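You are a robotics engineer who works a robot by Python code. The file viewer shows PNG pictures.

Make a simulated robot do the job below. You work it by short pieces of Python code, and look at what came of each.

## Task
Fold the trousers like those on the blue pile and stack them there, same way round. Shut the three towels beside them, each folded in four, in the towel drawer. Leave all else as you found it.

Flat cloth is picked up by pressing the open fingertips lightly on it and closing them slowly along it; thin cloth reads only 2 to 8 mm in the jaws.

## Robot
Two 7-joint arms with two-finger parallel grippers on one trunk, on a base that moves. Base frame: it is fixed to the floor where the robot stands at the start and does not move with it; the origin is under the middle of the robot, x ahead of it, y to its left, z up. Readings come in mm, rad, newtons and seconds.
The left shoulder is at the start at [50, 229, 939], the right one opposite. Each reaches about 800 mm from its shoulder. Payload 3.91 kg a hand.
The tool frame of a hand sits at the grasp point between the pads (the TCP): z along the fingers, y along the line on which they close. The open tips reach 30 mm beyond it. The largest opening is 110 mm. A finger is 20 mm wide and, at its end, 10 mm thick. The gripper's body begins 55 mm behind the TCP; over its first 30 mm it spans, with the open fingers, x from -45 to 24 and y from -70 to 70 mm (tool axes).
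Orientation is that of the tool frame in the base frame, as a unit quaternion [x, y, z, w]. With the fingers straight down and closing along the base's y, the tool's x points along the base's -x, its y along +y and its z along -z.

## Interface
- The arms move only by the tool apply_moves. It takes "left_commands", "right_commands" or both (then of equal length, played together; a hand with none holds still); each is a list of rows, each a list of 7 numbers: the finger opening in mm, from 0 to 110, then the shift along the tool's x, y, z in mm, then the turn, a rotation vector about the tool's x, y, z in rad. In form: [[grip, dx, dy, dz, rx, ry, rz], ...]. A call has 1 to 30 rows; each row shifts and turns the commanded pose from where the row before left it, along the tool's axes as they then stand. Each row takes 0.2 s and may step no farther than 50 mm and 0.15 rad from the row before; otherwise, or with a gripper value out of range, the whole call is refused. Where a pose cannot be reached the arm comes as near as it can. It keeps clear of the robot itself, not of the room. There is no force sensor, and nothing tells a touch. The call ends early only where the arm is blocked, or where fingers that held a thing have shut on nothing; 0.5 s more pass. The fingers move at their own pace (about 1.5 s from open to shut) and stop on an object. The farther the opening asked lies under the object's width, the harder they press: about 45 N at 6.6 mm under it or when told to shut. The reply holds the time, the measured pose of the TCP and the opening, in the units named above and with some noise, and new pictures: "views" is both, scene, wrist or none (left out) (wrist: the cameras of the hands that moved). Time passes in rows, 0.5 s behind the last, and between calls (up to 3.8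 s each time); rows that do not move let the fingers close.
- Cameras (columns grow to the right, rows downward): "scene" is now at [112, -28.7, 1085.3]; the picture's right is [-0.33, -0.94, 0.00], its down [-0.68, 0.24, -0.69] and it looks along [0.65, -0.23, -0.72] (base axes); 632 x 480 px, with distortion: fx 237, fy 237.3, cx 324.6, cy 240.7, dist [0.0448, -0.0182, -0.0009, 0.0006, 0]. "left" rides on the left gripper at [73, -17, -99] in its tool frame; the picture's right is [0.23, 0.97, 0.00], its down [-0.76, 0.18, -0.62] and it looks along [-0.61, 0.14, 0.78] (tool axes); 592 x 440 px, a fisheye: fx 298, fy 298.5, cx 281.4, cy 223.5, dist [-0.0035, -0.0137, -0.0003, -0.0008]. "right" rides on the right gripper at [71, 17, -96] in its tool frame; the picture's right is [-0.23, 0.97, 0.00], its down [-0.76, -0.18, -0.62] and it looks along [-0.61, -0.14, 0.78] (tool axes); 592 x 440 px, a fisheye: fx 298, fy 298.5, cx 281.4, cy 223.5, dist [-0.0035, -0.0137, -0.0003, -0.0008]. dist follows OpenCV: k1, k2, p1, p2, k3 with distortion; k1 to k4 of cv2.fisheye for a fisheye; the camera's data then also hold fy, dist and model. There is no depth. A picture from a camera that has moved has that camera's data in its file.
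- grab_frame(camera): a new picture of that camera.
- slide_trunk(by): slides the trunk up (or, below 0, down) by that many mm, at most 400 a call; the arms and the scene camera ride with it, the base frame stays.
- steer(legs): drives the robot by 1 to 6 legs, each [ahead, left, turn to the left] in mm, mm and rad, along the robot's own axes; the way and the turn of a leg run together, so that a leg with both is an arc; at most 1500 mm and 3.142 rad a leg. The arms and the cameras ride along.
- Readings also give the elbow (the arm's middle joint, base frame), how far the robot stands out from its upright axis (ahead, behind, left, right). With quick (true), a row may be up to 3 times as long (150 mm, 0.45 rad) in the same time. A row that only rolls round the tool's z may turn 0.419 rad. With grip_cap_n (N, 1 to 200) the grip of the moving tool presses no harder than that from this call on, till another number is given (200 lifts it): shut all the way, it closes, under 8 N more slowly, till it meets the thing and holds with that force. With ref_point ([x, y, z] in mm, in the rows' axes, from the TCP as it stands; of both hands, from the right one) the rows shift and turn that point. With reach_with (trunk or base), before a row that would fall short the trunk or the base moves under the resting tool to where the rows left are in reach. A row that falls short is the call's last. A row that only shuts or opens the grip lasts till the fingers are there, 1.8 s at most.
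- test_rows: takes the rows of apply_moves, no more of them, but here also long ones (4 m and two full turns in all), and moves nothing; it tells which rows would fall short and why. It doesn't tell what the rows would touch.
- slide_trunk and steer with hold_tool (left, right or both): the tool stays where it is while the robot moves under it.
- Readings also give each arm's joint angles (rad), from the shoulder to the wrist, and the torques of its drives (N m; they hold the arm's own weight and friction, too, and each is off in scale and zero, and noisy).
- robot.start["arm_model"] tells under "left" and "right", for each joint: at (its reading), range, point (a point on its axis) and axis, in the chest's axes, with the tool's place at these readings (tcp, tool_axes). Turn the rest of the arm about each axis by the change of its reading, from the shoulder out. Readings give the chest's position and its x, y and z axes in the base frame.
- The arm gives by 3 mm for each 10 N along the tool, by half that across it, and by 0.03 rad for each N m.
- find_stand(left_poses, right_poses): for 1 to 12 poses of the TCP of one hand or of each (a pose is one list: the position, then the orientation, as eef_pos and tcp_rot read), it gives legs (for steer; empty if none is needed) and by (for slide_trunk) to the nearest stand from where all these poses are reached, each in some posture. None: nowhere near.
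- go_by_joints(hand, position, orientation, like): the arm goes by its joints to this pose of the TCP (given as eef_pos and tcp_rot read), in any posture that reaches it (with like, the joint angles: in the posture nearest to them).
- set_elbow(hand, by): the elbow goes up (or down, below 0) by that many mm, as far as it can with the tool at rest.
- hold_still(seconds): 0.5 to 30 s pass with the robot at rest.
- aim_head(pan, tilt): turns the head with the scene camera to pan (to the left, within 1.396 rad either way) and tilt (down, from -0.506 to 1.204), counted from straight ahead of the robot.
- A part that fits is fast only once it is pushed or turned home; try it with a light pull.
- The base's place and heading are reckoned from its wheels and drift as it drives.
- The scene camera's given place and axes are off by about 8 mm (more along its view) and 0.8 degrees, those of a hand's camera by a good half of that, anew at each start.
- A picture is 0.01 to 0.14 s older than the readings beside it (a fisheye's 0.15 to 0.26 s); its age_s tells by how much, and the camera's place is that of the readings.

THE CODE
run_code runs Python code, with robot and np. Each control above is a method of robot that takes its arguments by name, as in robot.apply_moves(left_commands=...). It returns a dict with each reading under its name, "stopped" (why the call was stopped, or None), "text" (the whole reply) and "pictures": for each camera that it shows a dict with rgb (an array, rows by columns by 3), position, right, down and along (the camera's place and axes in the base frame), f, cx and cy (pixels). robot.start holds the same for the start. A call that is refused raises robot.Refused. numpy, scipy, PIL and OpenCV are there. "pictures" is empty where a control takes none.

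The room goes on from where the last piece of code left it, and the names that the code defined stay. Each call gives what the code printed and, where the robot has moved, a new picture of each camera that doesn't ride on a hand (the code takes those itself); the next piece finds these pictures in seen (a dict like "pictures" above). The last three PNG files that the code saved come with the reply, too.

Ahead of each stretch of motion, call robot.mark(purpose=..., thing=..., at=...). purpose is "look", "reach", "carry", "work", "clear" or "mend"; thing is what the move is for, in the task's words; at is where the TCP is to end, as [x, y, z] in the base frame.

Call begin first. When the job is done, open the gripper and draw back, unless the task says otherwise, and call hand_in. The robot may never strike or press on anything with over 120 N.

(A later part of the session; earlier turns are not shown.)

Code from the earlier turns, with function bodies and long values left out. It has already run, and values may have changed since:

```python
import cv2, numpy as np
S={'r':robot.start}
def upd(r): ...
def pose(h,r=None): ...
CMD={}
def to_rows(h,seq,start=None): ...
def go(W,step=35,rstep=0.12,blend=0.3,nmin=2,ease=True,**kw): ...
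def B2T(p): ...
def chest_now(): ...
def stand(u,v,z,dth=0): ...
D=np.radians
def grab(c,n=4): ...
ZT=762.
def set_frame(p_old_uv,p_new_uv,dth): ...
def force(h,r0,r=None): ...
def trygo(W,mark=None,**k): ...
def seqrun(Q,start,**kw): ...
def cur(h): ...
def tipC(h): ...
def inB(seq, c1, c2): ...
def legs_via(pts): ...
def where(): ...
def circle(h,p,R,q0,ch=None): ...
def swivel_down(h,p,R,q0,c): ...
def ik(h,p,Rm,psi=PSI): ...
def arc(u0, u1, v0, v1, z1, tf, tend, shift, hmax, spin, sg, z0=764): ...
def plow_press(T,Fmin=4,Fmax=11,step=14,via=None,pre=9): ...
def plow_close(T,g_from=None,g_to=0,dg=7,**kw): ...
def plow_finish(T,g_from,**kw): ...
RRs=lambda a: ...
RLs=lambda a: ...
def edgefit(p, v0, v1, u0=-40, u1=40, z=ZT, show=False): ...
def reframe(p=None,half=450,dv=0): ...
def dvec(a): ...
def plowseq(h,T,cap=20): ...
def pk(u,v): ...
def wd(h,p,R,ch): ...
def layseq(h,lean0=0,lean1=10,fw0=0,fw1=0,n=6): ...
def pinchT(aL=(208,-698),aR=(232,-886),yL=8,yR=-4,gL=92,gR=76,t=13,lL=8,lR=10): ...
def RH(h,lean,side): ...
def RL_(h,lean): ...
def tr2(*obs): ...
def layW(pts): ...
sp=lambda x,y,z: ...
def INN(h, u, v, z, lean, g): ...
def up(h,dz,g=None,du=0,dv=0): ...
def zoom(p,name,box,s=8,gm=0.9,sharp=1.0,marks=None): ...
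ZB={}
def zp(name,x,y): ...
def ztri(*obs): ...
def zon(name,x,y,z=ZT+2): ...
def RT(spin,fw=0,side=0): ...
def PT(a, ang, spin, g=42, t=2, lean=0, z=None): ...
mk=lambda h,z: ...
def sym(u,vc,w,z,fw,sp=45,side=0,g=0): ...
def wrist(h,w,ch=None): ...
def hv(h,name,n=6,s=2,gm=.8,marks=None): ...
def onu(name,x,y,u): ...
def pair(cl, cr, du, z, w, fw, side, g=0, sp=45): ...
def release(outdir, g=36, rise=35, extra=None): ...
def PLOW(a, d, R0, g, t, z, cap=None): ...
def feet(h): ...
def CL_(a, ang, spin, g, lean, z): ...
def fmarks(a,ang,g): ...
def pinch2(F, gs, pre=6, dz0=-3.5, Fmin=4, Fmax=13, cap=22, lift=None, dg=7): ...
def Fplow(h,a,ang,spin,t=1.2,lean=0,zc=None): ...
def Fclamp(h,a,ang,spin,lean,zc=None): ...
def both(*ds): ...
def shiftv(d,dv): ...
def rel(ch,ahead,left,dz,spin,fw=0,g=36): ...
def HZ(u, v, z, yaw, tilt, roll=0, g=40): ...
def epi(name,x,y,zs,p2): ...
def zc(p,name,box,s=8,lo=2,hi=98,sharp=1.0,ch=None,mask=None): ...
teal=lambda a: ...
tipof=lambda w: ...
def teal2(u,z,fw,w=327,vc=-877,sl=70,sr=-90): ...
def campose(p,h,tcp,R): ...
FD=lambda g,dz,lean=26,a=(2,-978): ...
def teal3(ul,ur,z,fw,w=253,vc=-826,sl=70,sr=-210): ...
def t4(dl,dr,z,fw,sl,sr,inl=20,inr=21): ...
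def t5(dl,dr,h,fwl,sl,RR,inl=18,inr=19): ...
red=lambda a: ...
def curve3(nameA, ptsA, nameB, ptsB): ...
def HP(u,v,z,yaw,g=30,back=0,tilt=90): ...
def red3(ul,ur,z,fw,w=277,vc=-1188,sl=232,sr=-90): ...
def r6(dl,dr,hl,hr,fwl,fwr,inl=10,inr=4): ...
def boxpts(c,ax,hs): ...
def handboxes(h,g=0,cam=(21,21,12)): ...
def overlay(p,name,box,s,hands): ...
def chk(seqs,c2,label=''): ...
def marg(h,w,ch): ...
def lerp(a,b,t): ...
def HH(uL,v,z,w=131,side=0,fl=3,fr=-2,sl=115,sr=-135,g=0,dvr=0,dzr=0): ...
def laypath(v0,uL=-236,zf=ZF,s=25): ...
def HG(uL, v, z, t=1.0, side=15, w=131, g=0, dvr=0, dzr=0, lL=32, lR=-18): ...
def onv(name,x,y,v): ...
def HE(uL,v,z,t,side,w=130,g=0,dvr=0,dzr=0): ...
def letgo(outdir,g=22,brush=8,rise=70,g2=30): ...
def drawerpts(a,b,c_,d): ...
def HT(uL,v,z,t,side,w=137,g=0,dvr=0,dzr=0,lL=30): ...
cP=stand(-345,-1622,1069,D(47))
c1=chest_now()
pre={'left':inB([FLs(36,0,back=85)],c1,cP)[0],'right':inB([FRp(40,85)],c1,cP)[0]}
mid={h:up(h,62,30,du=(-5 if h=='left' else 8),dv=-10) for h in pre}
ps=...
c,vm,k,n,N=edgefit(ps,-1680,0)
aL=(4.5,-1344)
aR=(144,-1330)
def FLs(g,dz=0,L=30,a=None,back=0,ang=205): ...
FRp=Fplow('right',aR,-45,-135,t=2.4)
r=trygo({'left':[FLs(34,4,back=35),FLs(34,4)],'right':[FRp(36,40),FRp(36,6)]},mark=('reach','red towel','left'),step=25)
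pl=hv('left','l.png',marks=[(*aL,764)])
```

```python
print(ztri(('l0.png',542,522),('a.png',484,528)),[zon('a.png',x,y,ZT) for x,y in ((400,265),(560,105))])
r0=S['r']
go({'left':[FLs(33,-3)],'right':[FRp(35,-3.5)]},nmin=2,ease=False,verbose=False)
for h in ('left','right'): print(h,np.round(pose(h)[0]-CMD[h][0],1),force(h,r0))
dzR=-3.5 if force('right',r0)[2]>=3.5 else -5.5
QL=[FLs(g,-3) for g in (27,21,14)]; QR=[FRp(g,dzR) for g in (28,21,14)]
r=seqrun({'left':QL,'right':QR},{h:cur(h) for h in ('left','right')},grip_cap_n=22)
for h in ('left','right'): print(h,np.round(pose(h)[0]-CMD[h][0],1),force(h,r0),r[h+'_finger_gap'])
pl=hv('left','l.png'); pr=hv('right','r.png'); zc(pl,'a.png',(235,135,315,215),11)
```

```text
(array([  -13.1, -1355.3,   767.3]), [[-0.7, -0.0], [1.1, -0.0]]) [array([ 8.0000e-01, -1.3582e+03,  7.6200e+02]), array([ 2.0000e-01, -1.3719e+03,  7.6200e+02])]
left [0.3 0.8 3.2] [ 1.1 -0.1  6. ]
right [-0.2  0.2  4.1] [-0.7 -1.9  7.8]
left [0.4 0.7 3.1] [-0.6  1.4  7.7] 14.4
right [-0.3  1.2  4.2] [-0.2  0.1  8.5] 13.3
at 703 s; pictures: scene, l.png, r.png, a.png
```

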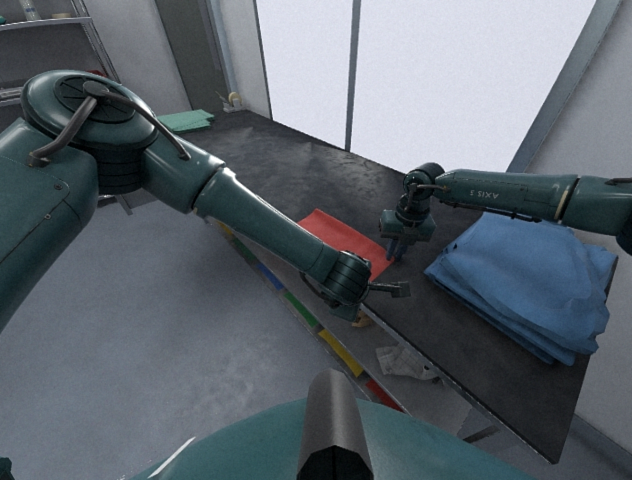

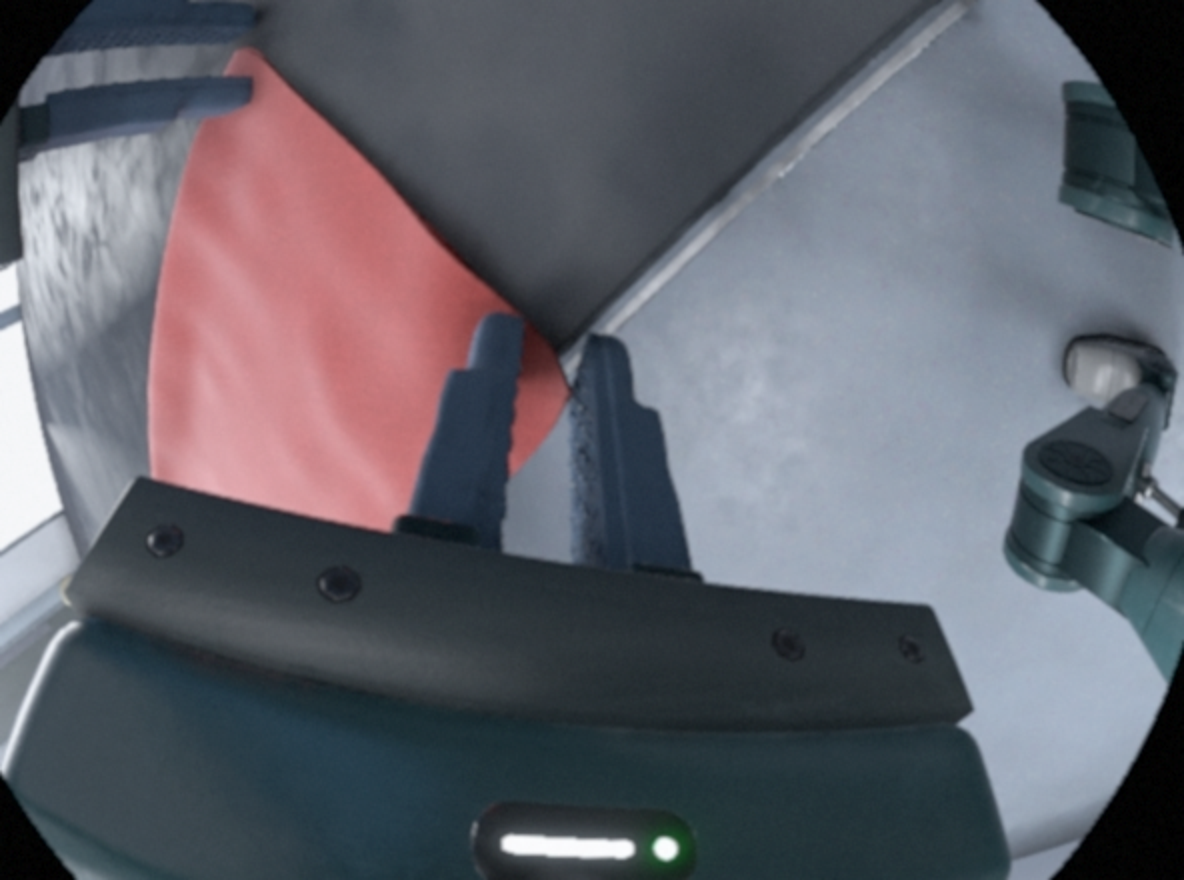

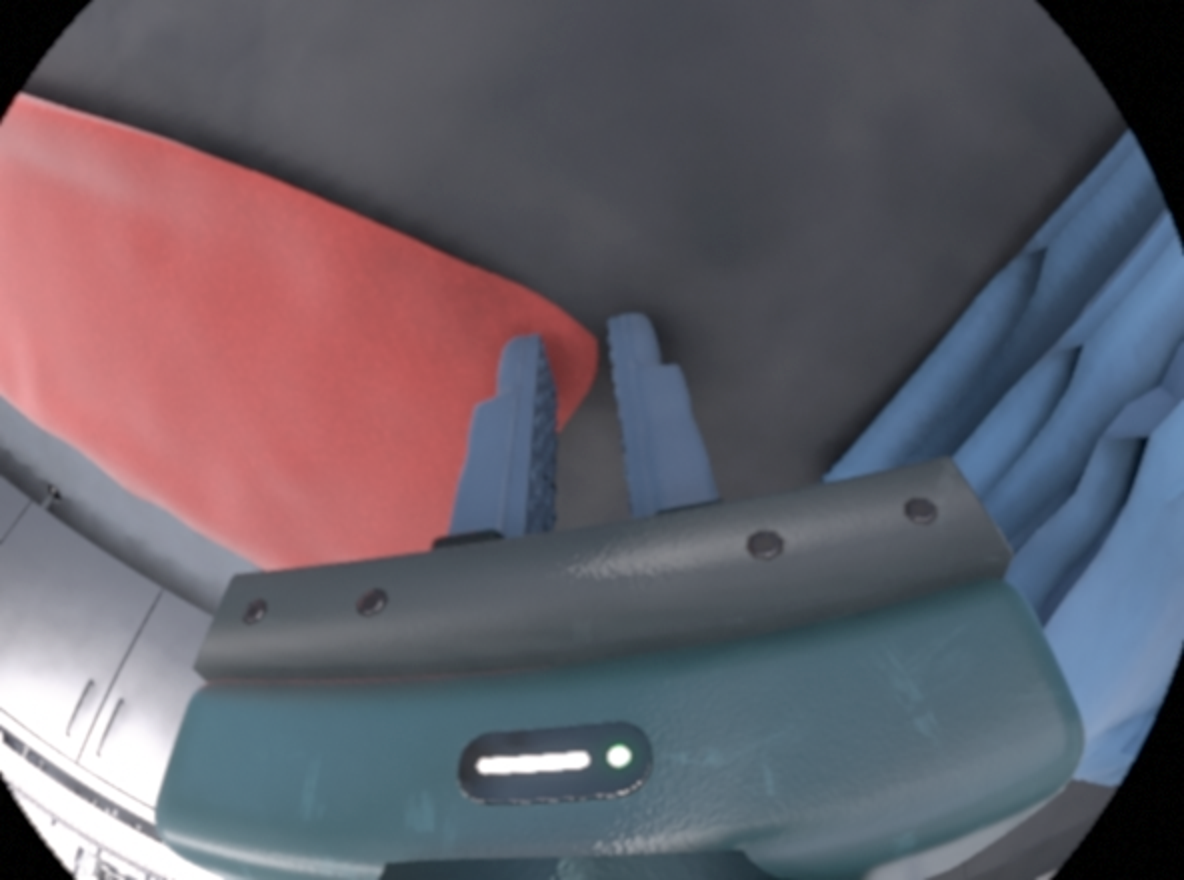

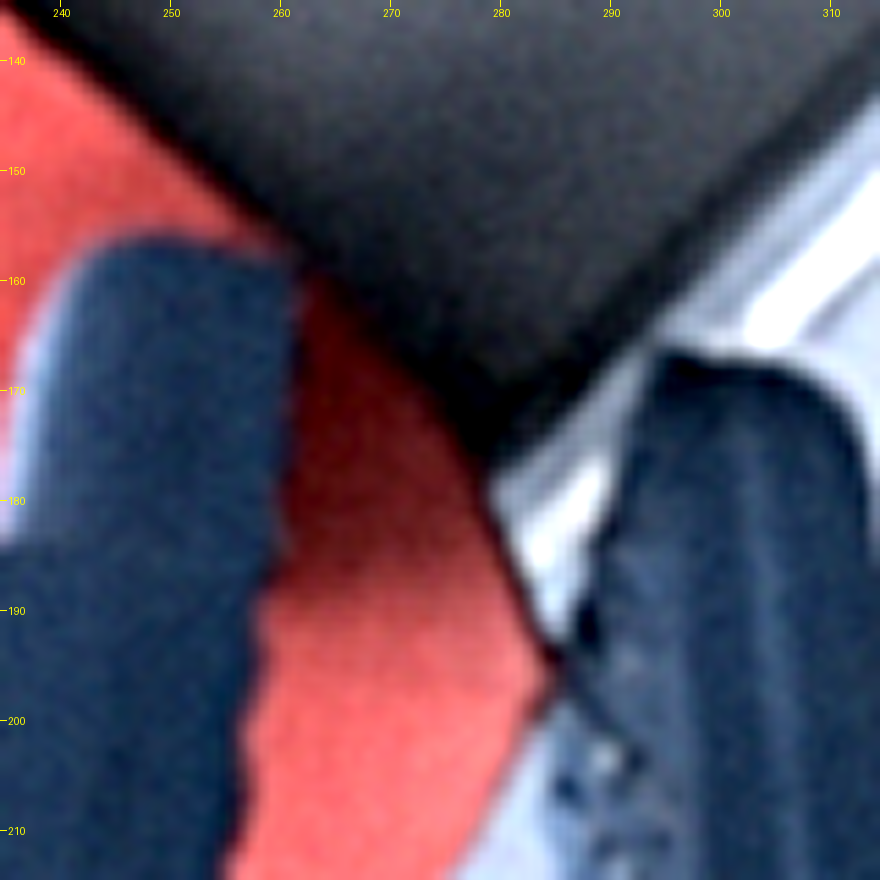

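```python
FLp=Fplow('left',aL,205,115,t=2.4)
QL=[FLs(g,-3,L) for g,L in ((13,24),(12,18),(11,12))]+[FLp(g,-3.6) for g in (10.5,5,0,0)]
QR=[FRp(g,dzR) for g in (11,8,5,2,0,0,0)]
print(robot.test_rows(left_commands=to_rows('left',QL),right_commands=to_rows('right',QR))['text'])
r=seqrun({'left':QL,'right':QR},{h:cur(h) for h in ('left','right')})
for h in ('left','right'): print(h,np.round(pose(h)[0]-CMD[h][0],1),force(h,r0),r[h+'_finger_gap'],tipC(h))
pl=hv('left','l.png'); pr=hv('right','r.png'); zc(pl,'a.png',(235,125,315,205),11)
```

```text
every row is in reach
left [-0.1  0.6  3.6] [-0.6  3.   4.6] 2.0 [    2.3 -1344.2   764.1]
right [ 0.7 -0.4  4.6] [ 0.6 -3.3  8.2] 0.0 [  146.4 -1331.6   766.7]
at 704 s; pictures: scene, l.png, r.png, a.png
```

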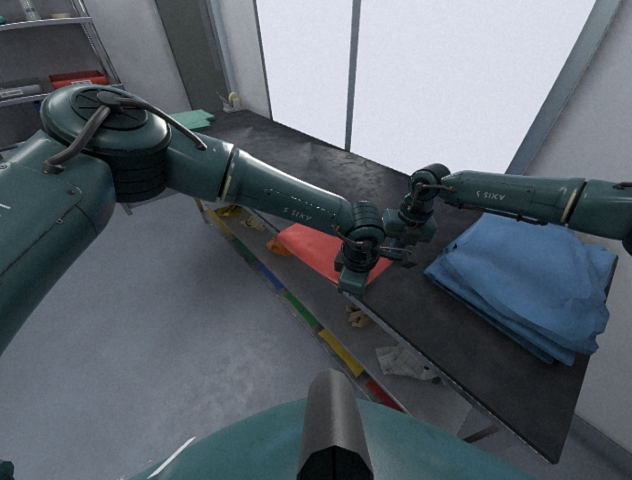

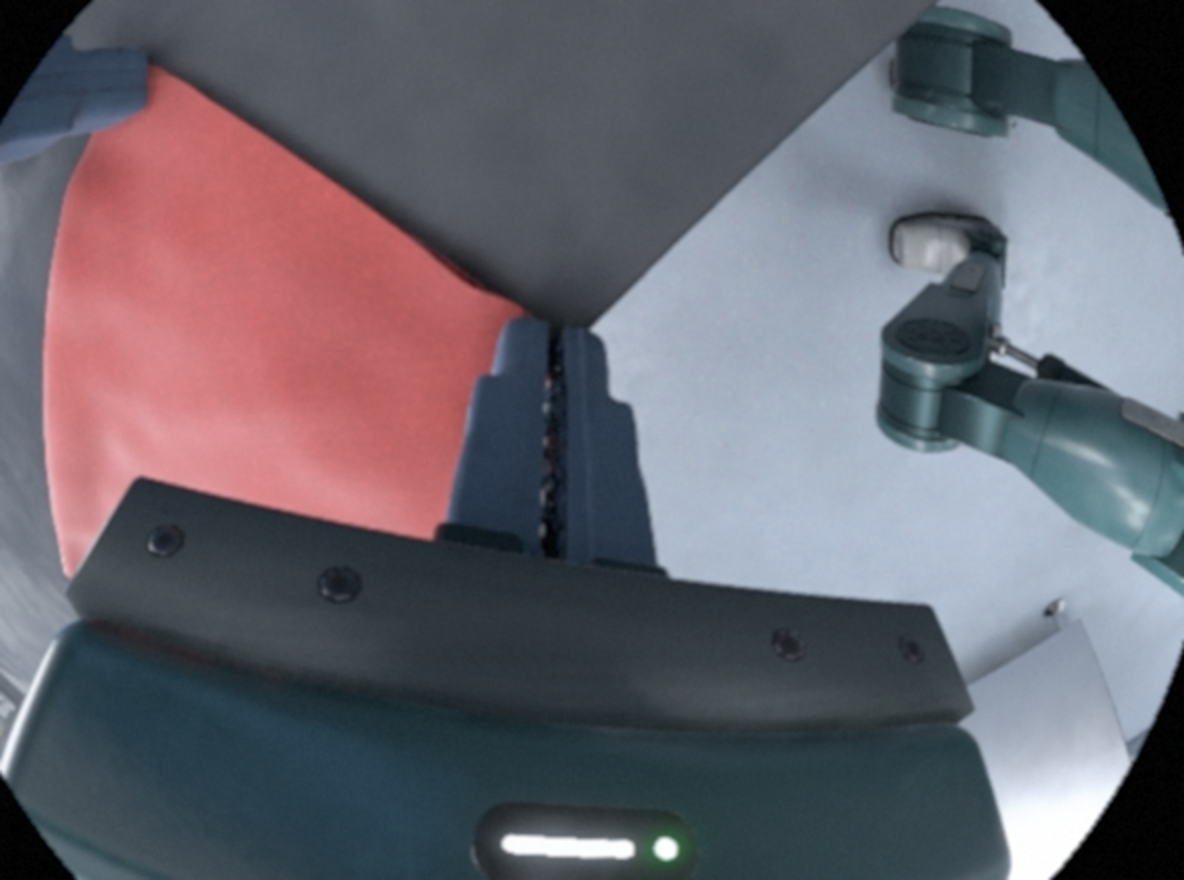

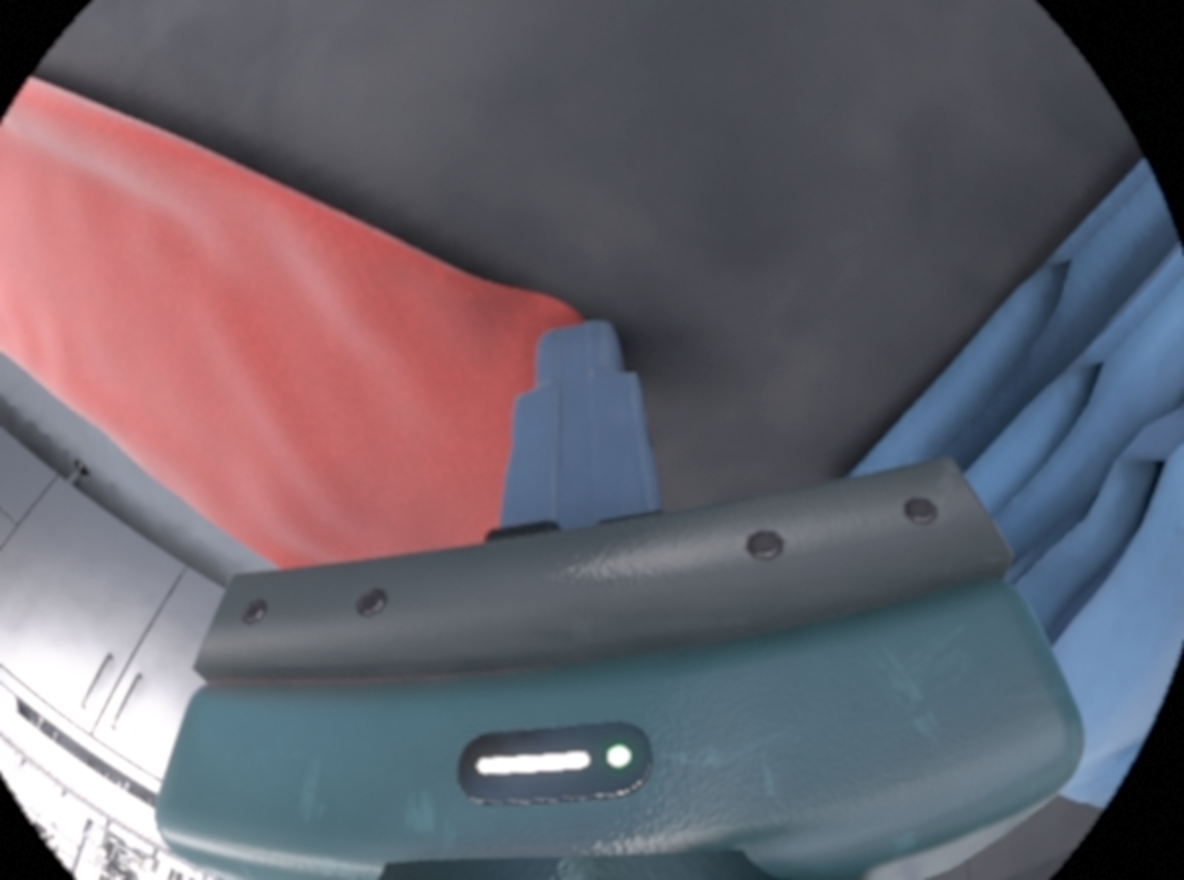

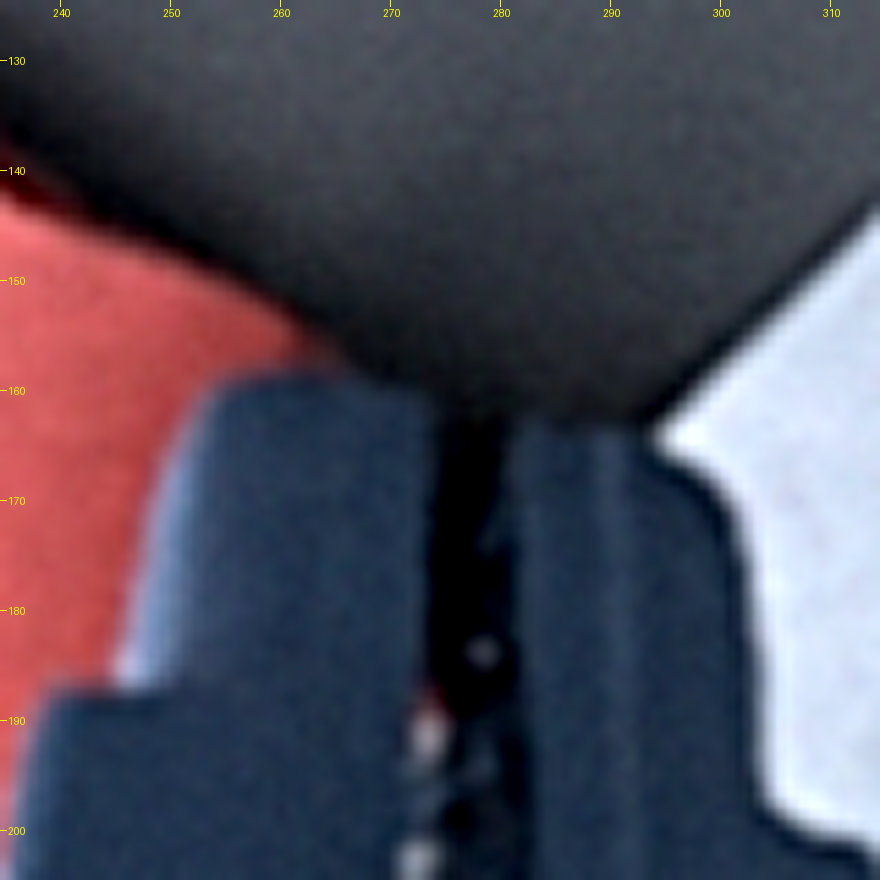

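```python
wl=FLp(0,24); wr=FRp(40,28)
r=trygo({'left':[FLp(0,8),wl],'right':[FRp(0,9),wr]},mark=('mend','missed grip on the red towel','right'),step=12)
print(r['left_finger_gap'],r['right_finger_gap'])
pl=hv('left','l.png'); pr=hv('right','r.png'); ps=grab('scene',6); zoom(ps,'s.png',(300,220,430,330),7)
```

```text
4 rows: every row is in reach
left pos [  355.5 -1328.4   817.8] err [0.2 1.  0.1] rot err 0.003 gap 2.3 q [1.815, -0.002, -2.049, 1.567, -1.454, 1.033, -0.438]
right pos [  511.9 -1366.3   822.6] err [ 0.5  0.3 -0.5] rot err 0.005 gap 39.4 q [1.587, 0.588, -1.777, 1.374, -1.494, 1.349, 0.817]
2.3 39.4
at 706 s; pictures: scene, l.png, r.png, s.png
```

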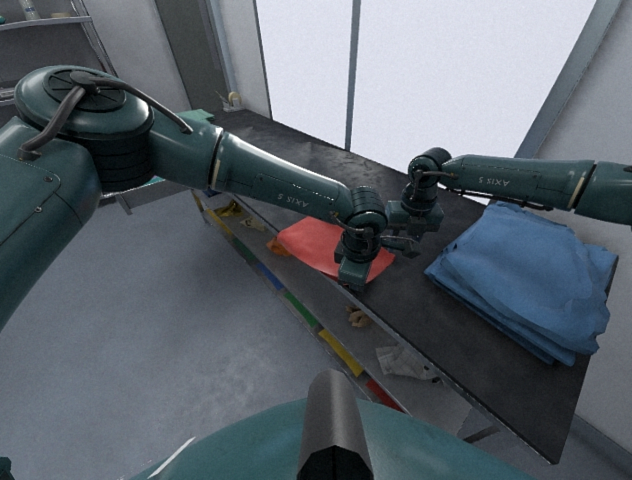

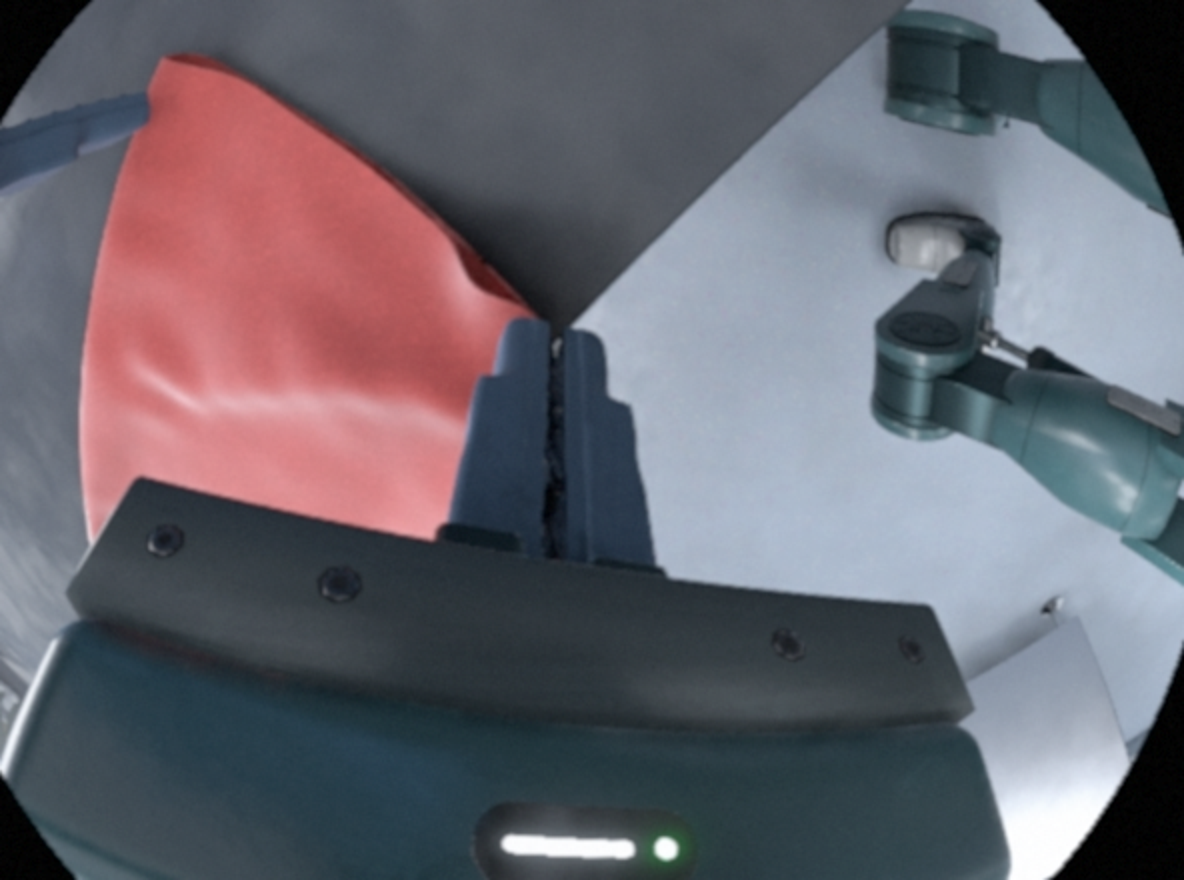

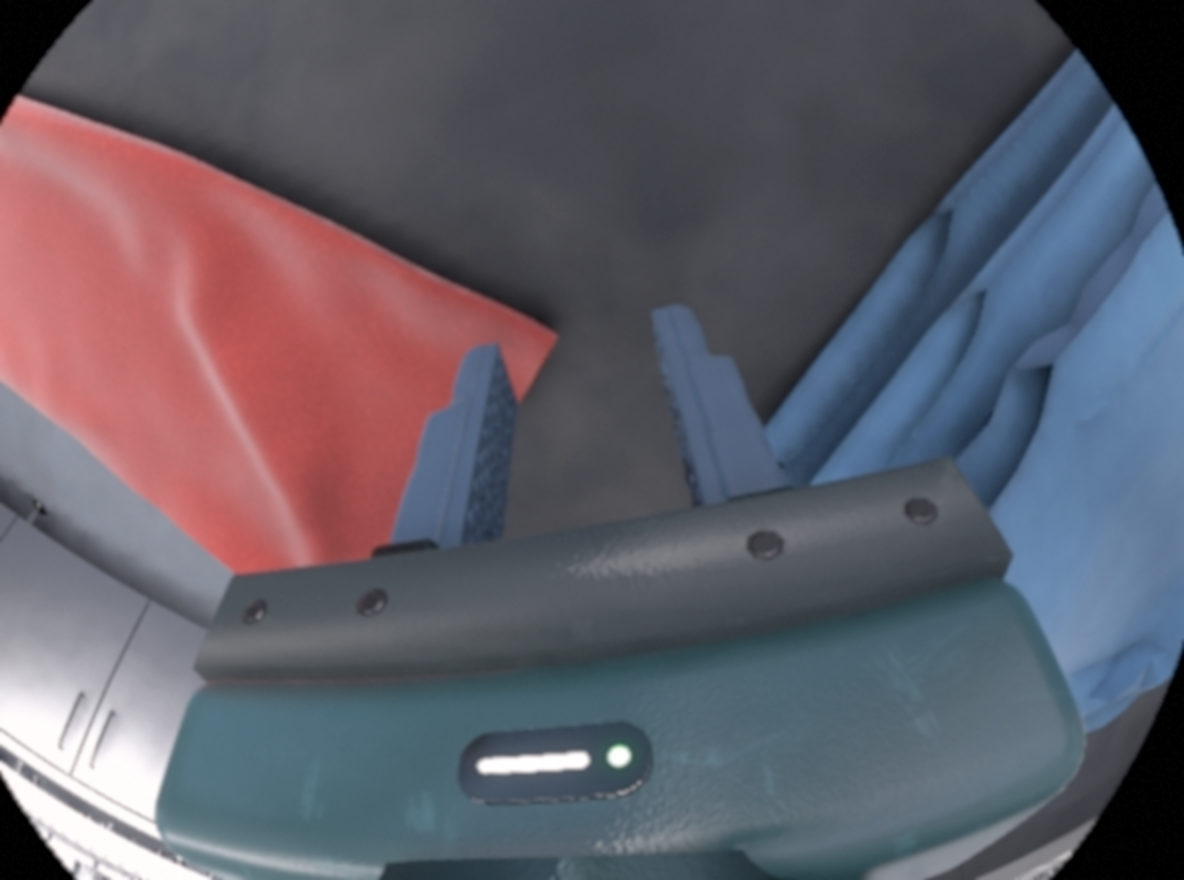

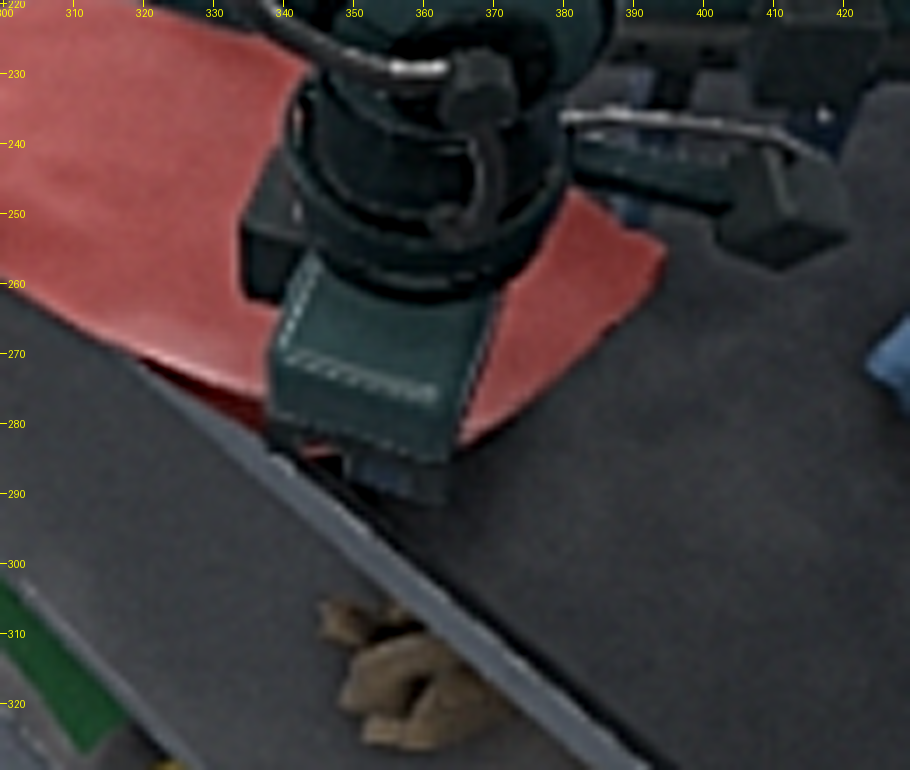

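```python
print(ztri(('l.png',163,58),('r.png',558,336),('s.png',665,247)))
print([zon('r.png',x,y,772) for x,y in ((500,303),(430,270),(350,233))],zon('r.png',525,398,768), zon('l.png',215,60,763))
print(tipC('left'),tipC('right'))
```

```text
(array([  153.6, -1339.5,   776. ]), [[-2.8, 3.9], [1.0, -0.1], [0.5, 0.8]])
[array([  151.8, -1320.3,   772. ]), array([  150.8, -1298. ,   772. ]), array([  149.9, -1272. ,   772. ])] [  124.6 -1343.4   768. ] [  141.4 -1345.5   763. ]
[    2.7 -1343.9   788.2] [  158.6 -1343.6   792.6]
at 706 s; pictures: none, as the robot has not moved
```

```python
aR=(136,-1324.5); FRp=Fplow('right',aR,-42,-133,t=1.7,zc=765.9)
r0=trygo({'right':[FRp(40,6)]},mark=('mend','missed grip on the red towel','right'),step=14)
go({'right':[FRp(38,-4.5)]},nmin=2,ease=False,verbose=False); print(np.round(pose('right')[0]-CMD['right'][0],1),force('right',r0),tipC('right'))
r=seqrun({'right':[FRp(g,-4.5) for g in (32,26,20,14,8,3,0,0)]},{'right':cur('right')},grip_cap_n=22)
print(np.round(pose('right')[0]-CMD['right'][0],1),force('right',r0),tipC('right'),r['right_finger_gap'],r['left_finger_gap'])
pl=hv('left','l.png'); pr=hv('right','r.png')
```

```text
3 rows: every row is in reach
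right pos [  505.4 -1357.5   801.4] err [-0.   1.1  0. ] rot err 0.001 gap 39.4 q [1.55, 0.548, -1.791, 1.346, -1.517, 1.326, 0.799]
[0.5 0.4 5.1] [-0.6 -1.7 11.2] [  150.4 -1336.8   766. ]
[0.4 1.2 5.2] [ 0.2 -0.8 10.6] [  137.5 -1324.4   766.4] 2.3 2.3
at 709 s; pictures: scene, l.png, r.png
```

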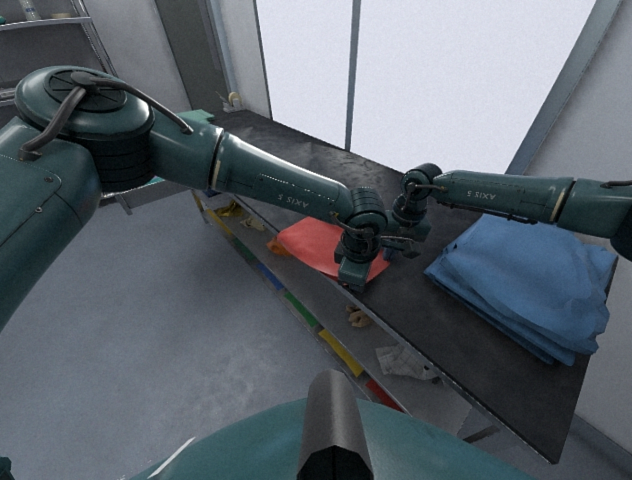

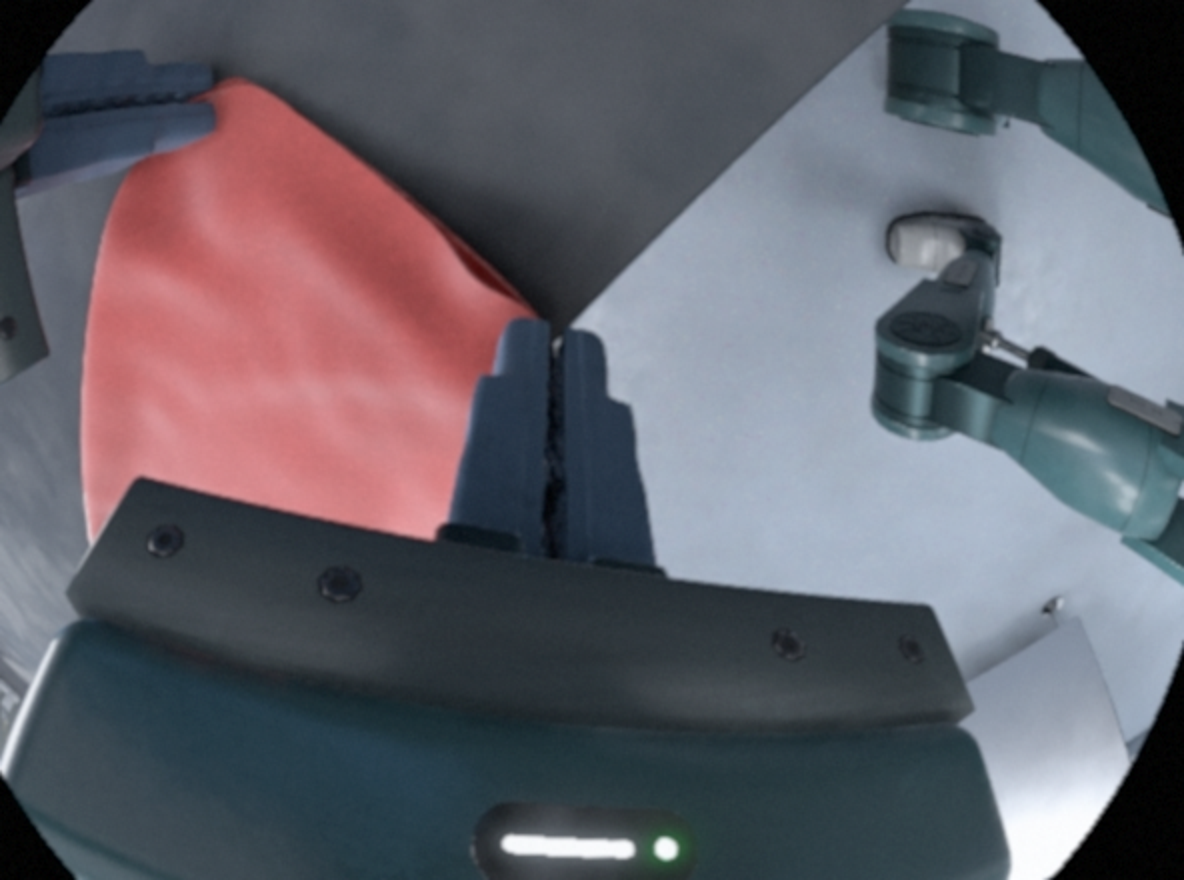

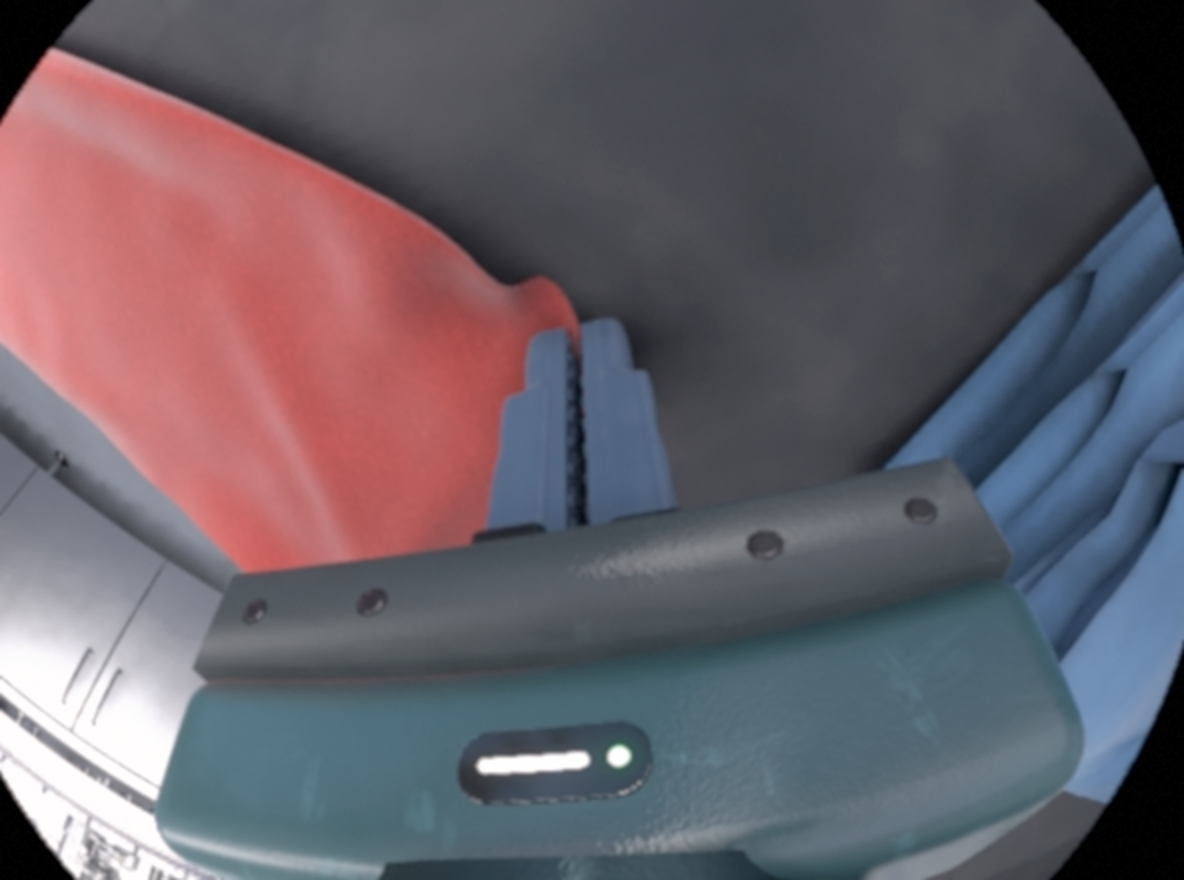

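```python
cD=stand(-347,-718,1069,D(78)); c1=chest_now()
car=HG(-243,-232,1062,w=140,lL=38,lR=-20,side=12); car1={h:inB([car[h]],c1,cD)[0] for h in car}
for h in car1: print(h,B2T(tipof(car1[h])).round(),marg(h,car1[h],c1))
w1=HH(2,-1338,820,w=137,side=2,fl=13,fr=-7,sl=120,sr=-138,dvr=12); w2=HH(3,-1295,928,w=138,side=7,fl=24,fr=-14,sl=130,sr=-168,dvr=-12)
r=trygo(both(w1,w2,car1),mark=('carry','red towel','left'),step=26)
print(r['left_finger_gap'],r['right_finger_gap'],tipC('left'),tipC('right'))
ps=grab('scene',6); zoom(ps,'s.png',(240,100,480,320),4)
```

```text
left [   -9. -1254.  1062.] 0.949350721802455
right [  112. -1325.  1062.] 0.6471539583311738
14 rows: every row is in reach
left pos [  355.  -1229.7  1085.2] err [ 1.2 -0.3  0.3] rot err 0.004 gap 2.3 q [2.108, 0.583, -1.737, 1.744, -1.194, 0.944, -0.269]
right pos [  472.4 -1347.1  1088.6] err [-1.   0.5 -0.8] rot err 0.004 gap 2.3 q [1.998, 0.679, -1.597, 1.433, -1.1, 1.484, 2.082]
2.3 2.3 [   -7.3 -1254.1  1062.1] [  110.8 -1325.   1061. ]
at 713 s; pictures: scene, s.png
```

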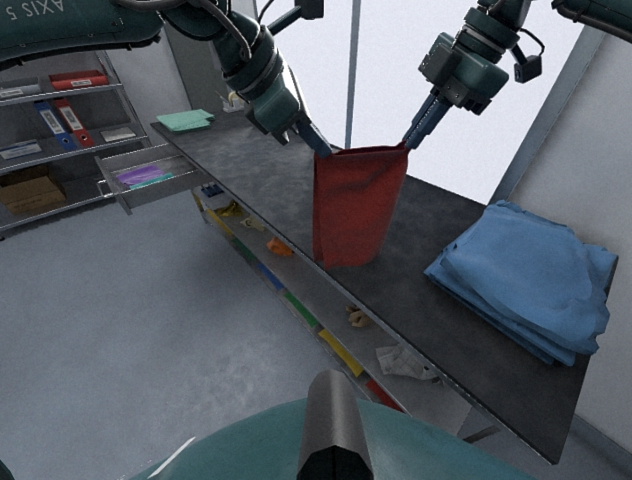

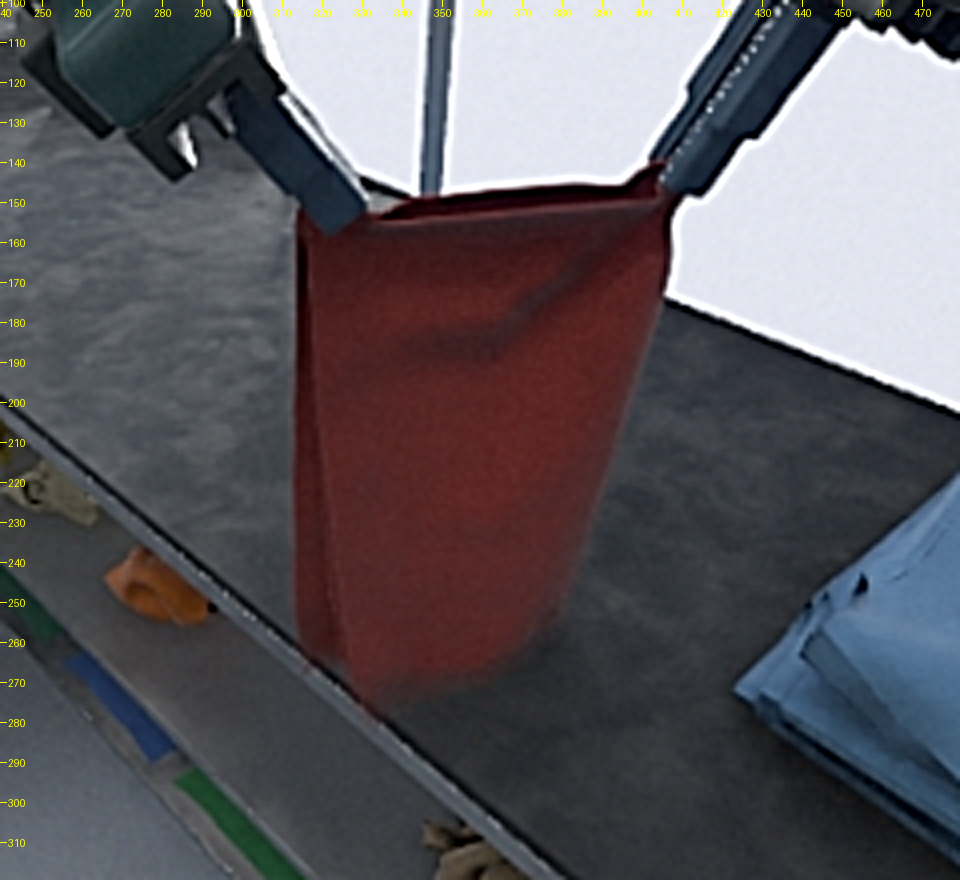

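```python
robot.mark(purpose='carry',thing='red towel',at=[float(x) for x in car['left'][0]])
r=upd(robot.steer(legs=legs_via([(-358,-1170,63),(-347,-722,78)]))); print(r['stopped'],where())
for h in ('left','right'): CMD[h]=pose(h)
print(tipC('left'),tipC('right'),r['left_finger_gap'],r['right_finger_gap'])
```

```text
None [-348.9 -738.5   77.8 1068.8]
[-241.2 -251.5 1061.2] [-102.7 -252.8 1060.3] 2.3 2.3
at 718 s; pictures: scene
```

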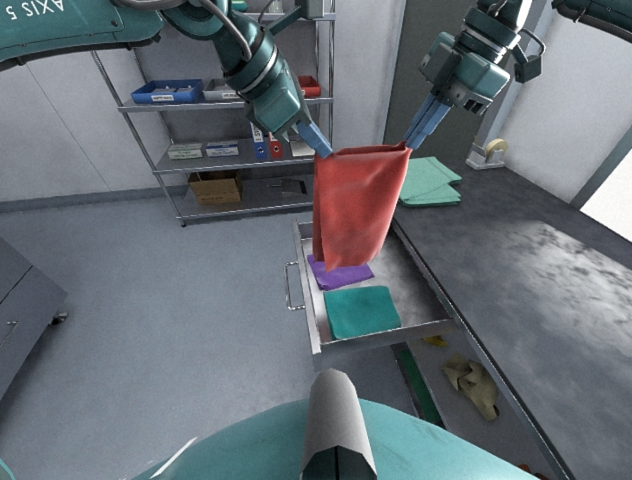

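```python
pl=hv('left','l.png'); pr=hv('right','r.png'); ps=grab('scene',6); zoom(ps,'s.png',(220,100,500,380),4)
print(edgefit(ps,-1100,250))
```

```text
(np.float64(12.239130434782608), np.float64(-429.7391304347826), np.float64(0.015380742804484433), 46, 169)
at 721 s; pictures: l.png, r.png, s.png
```

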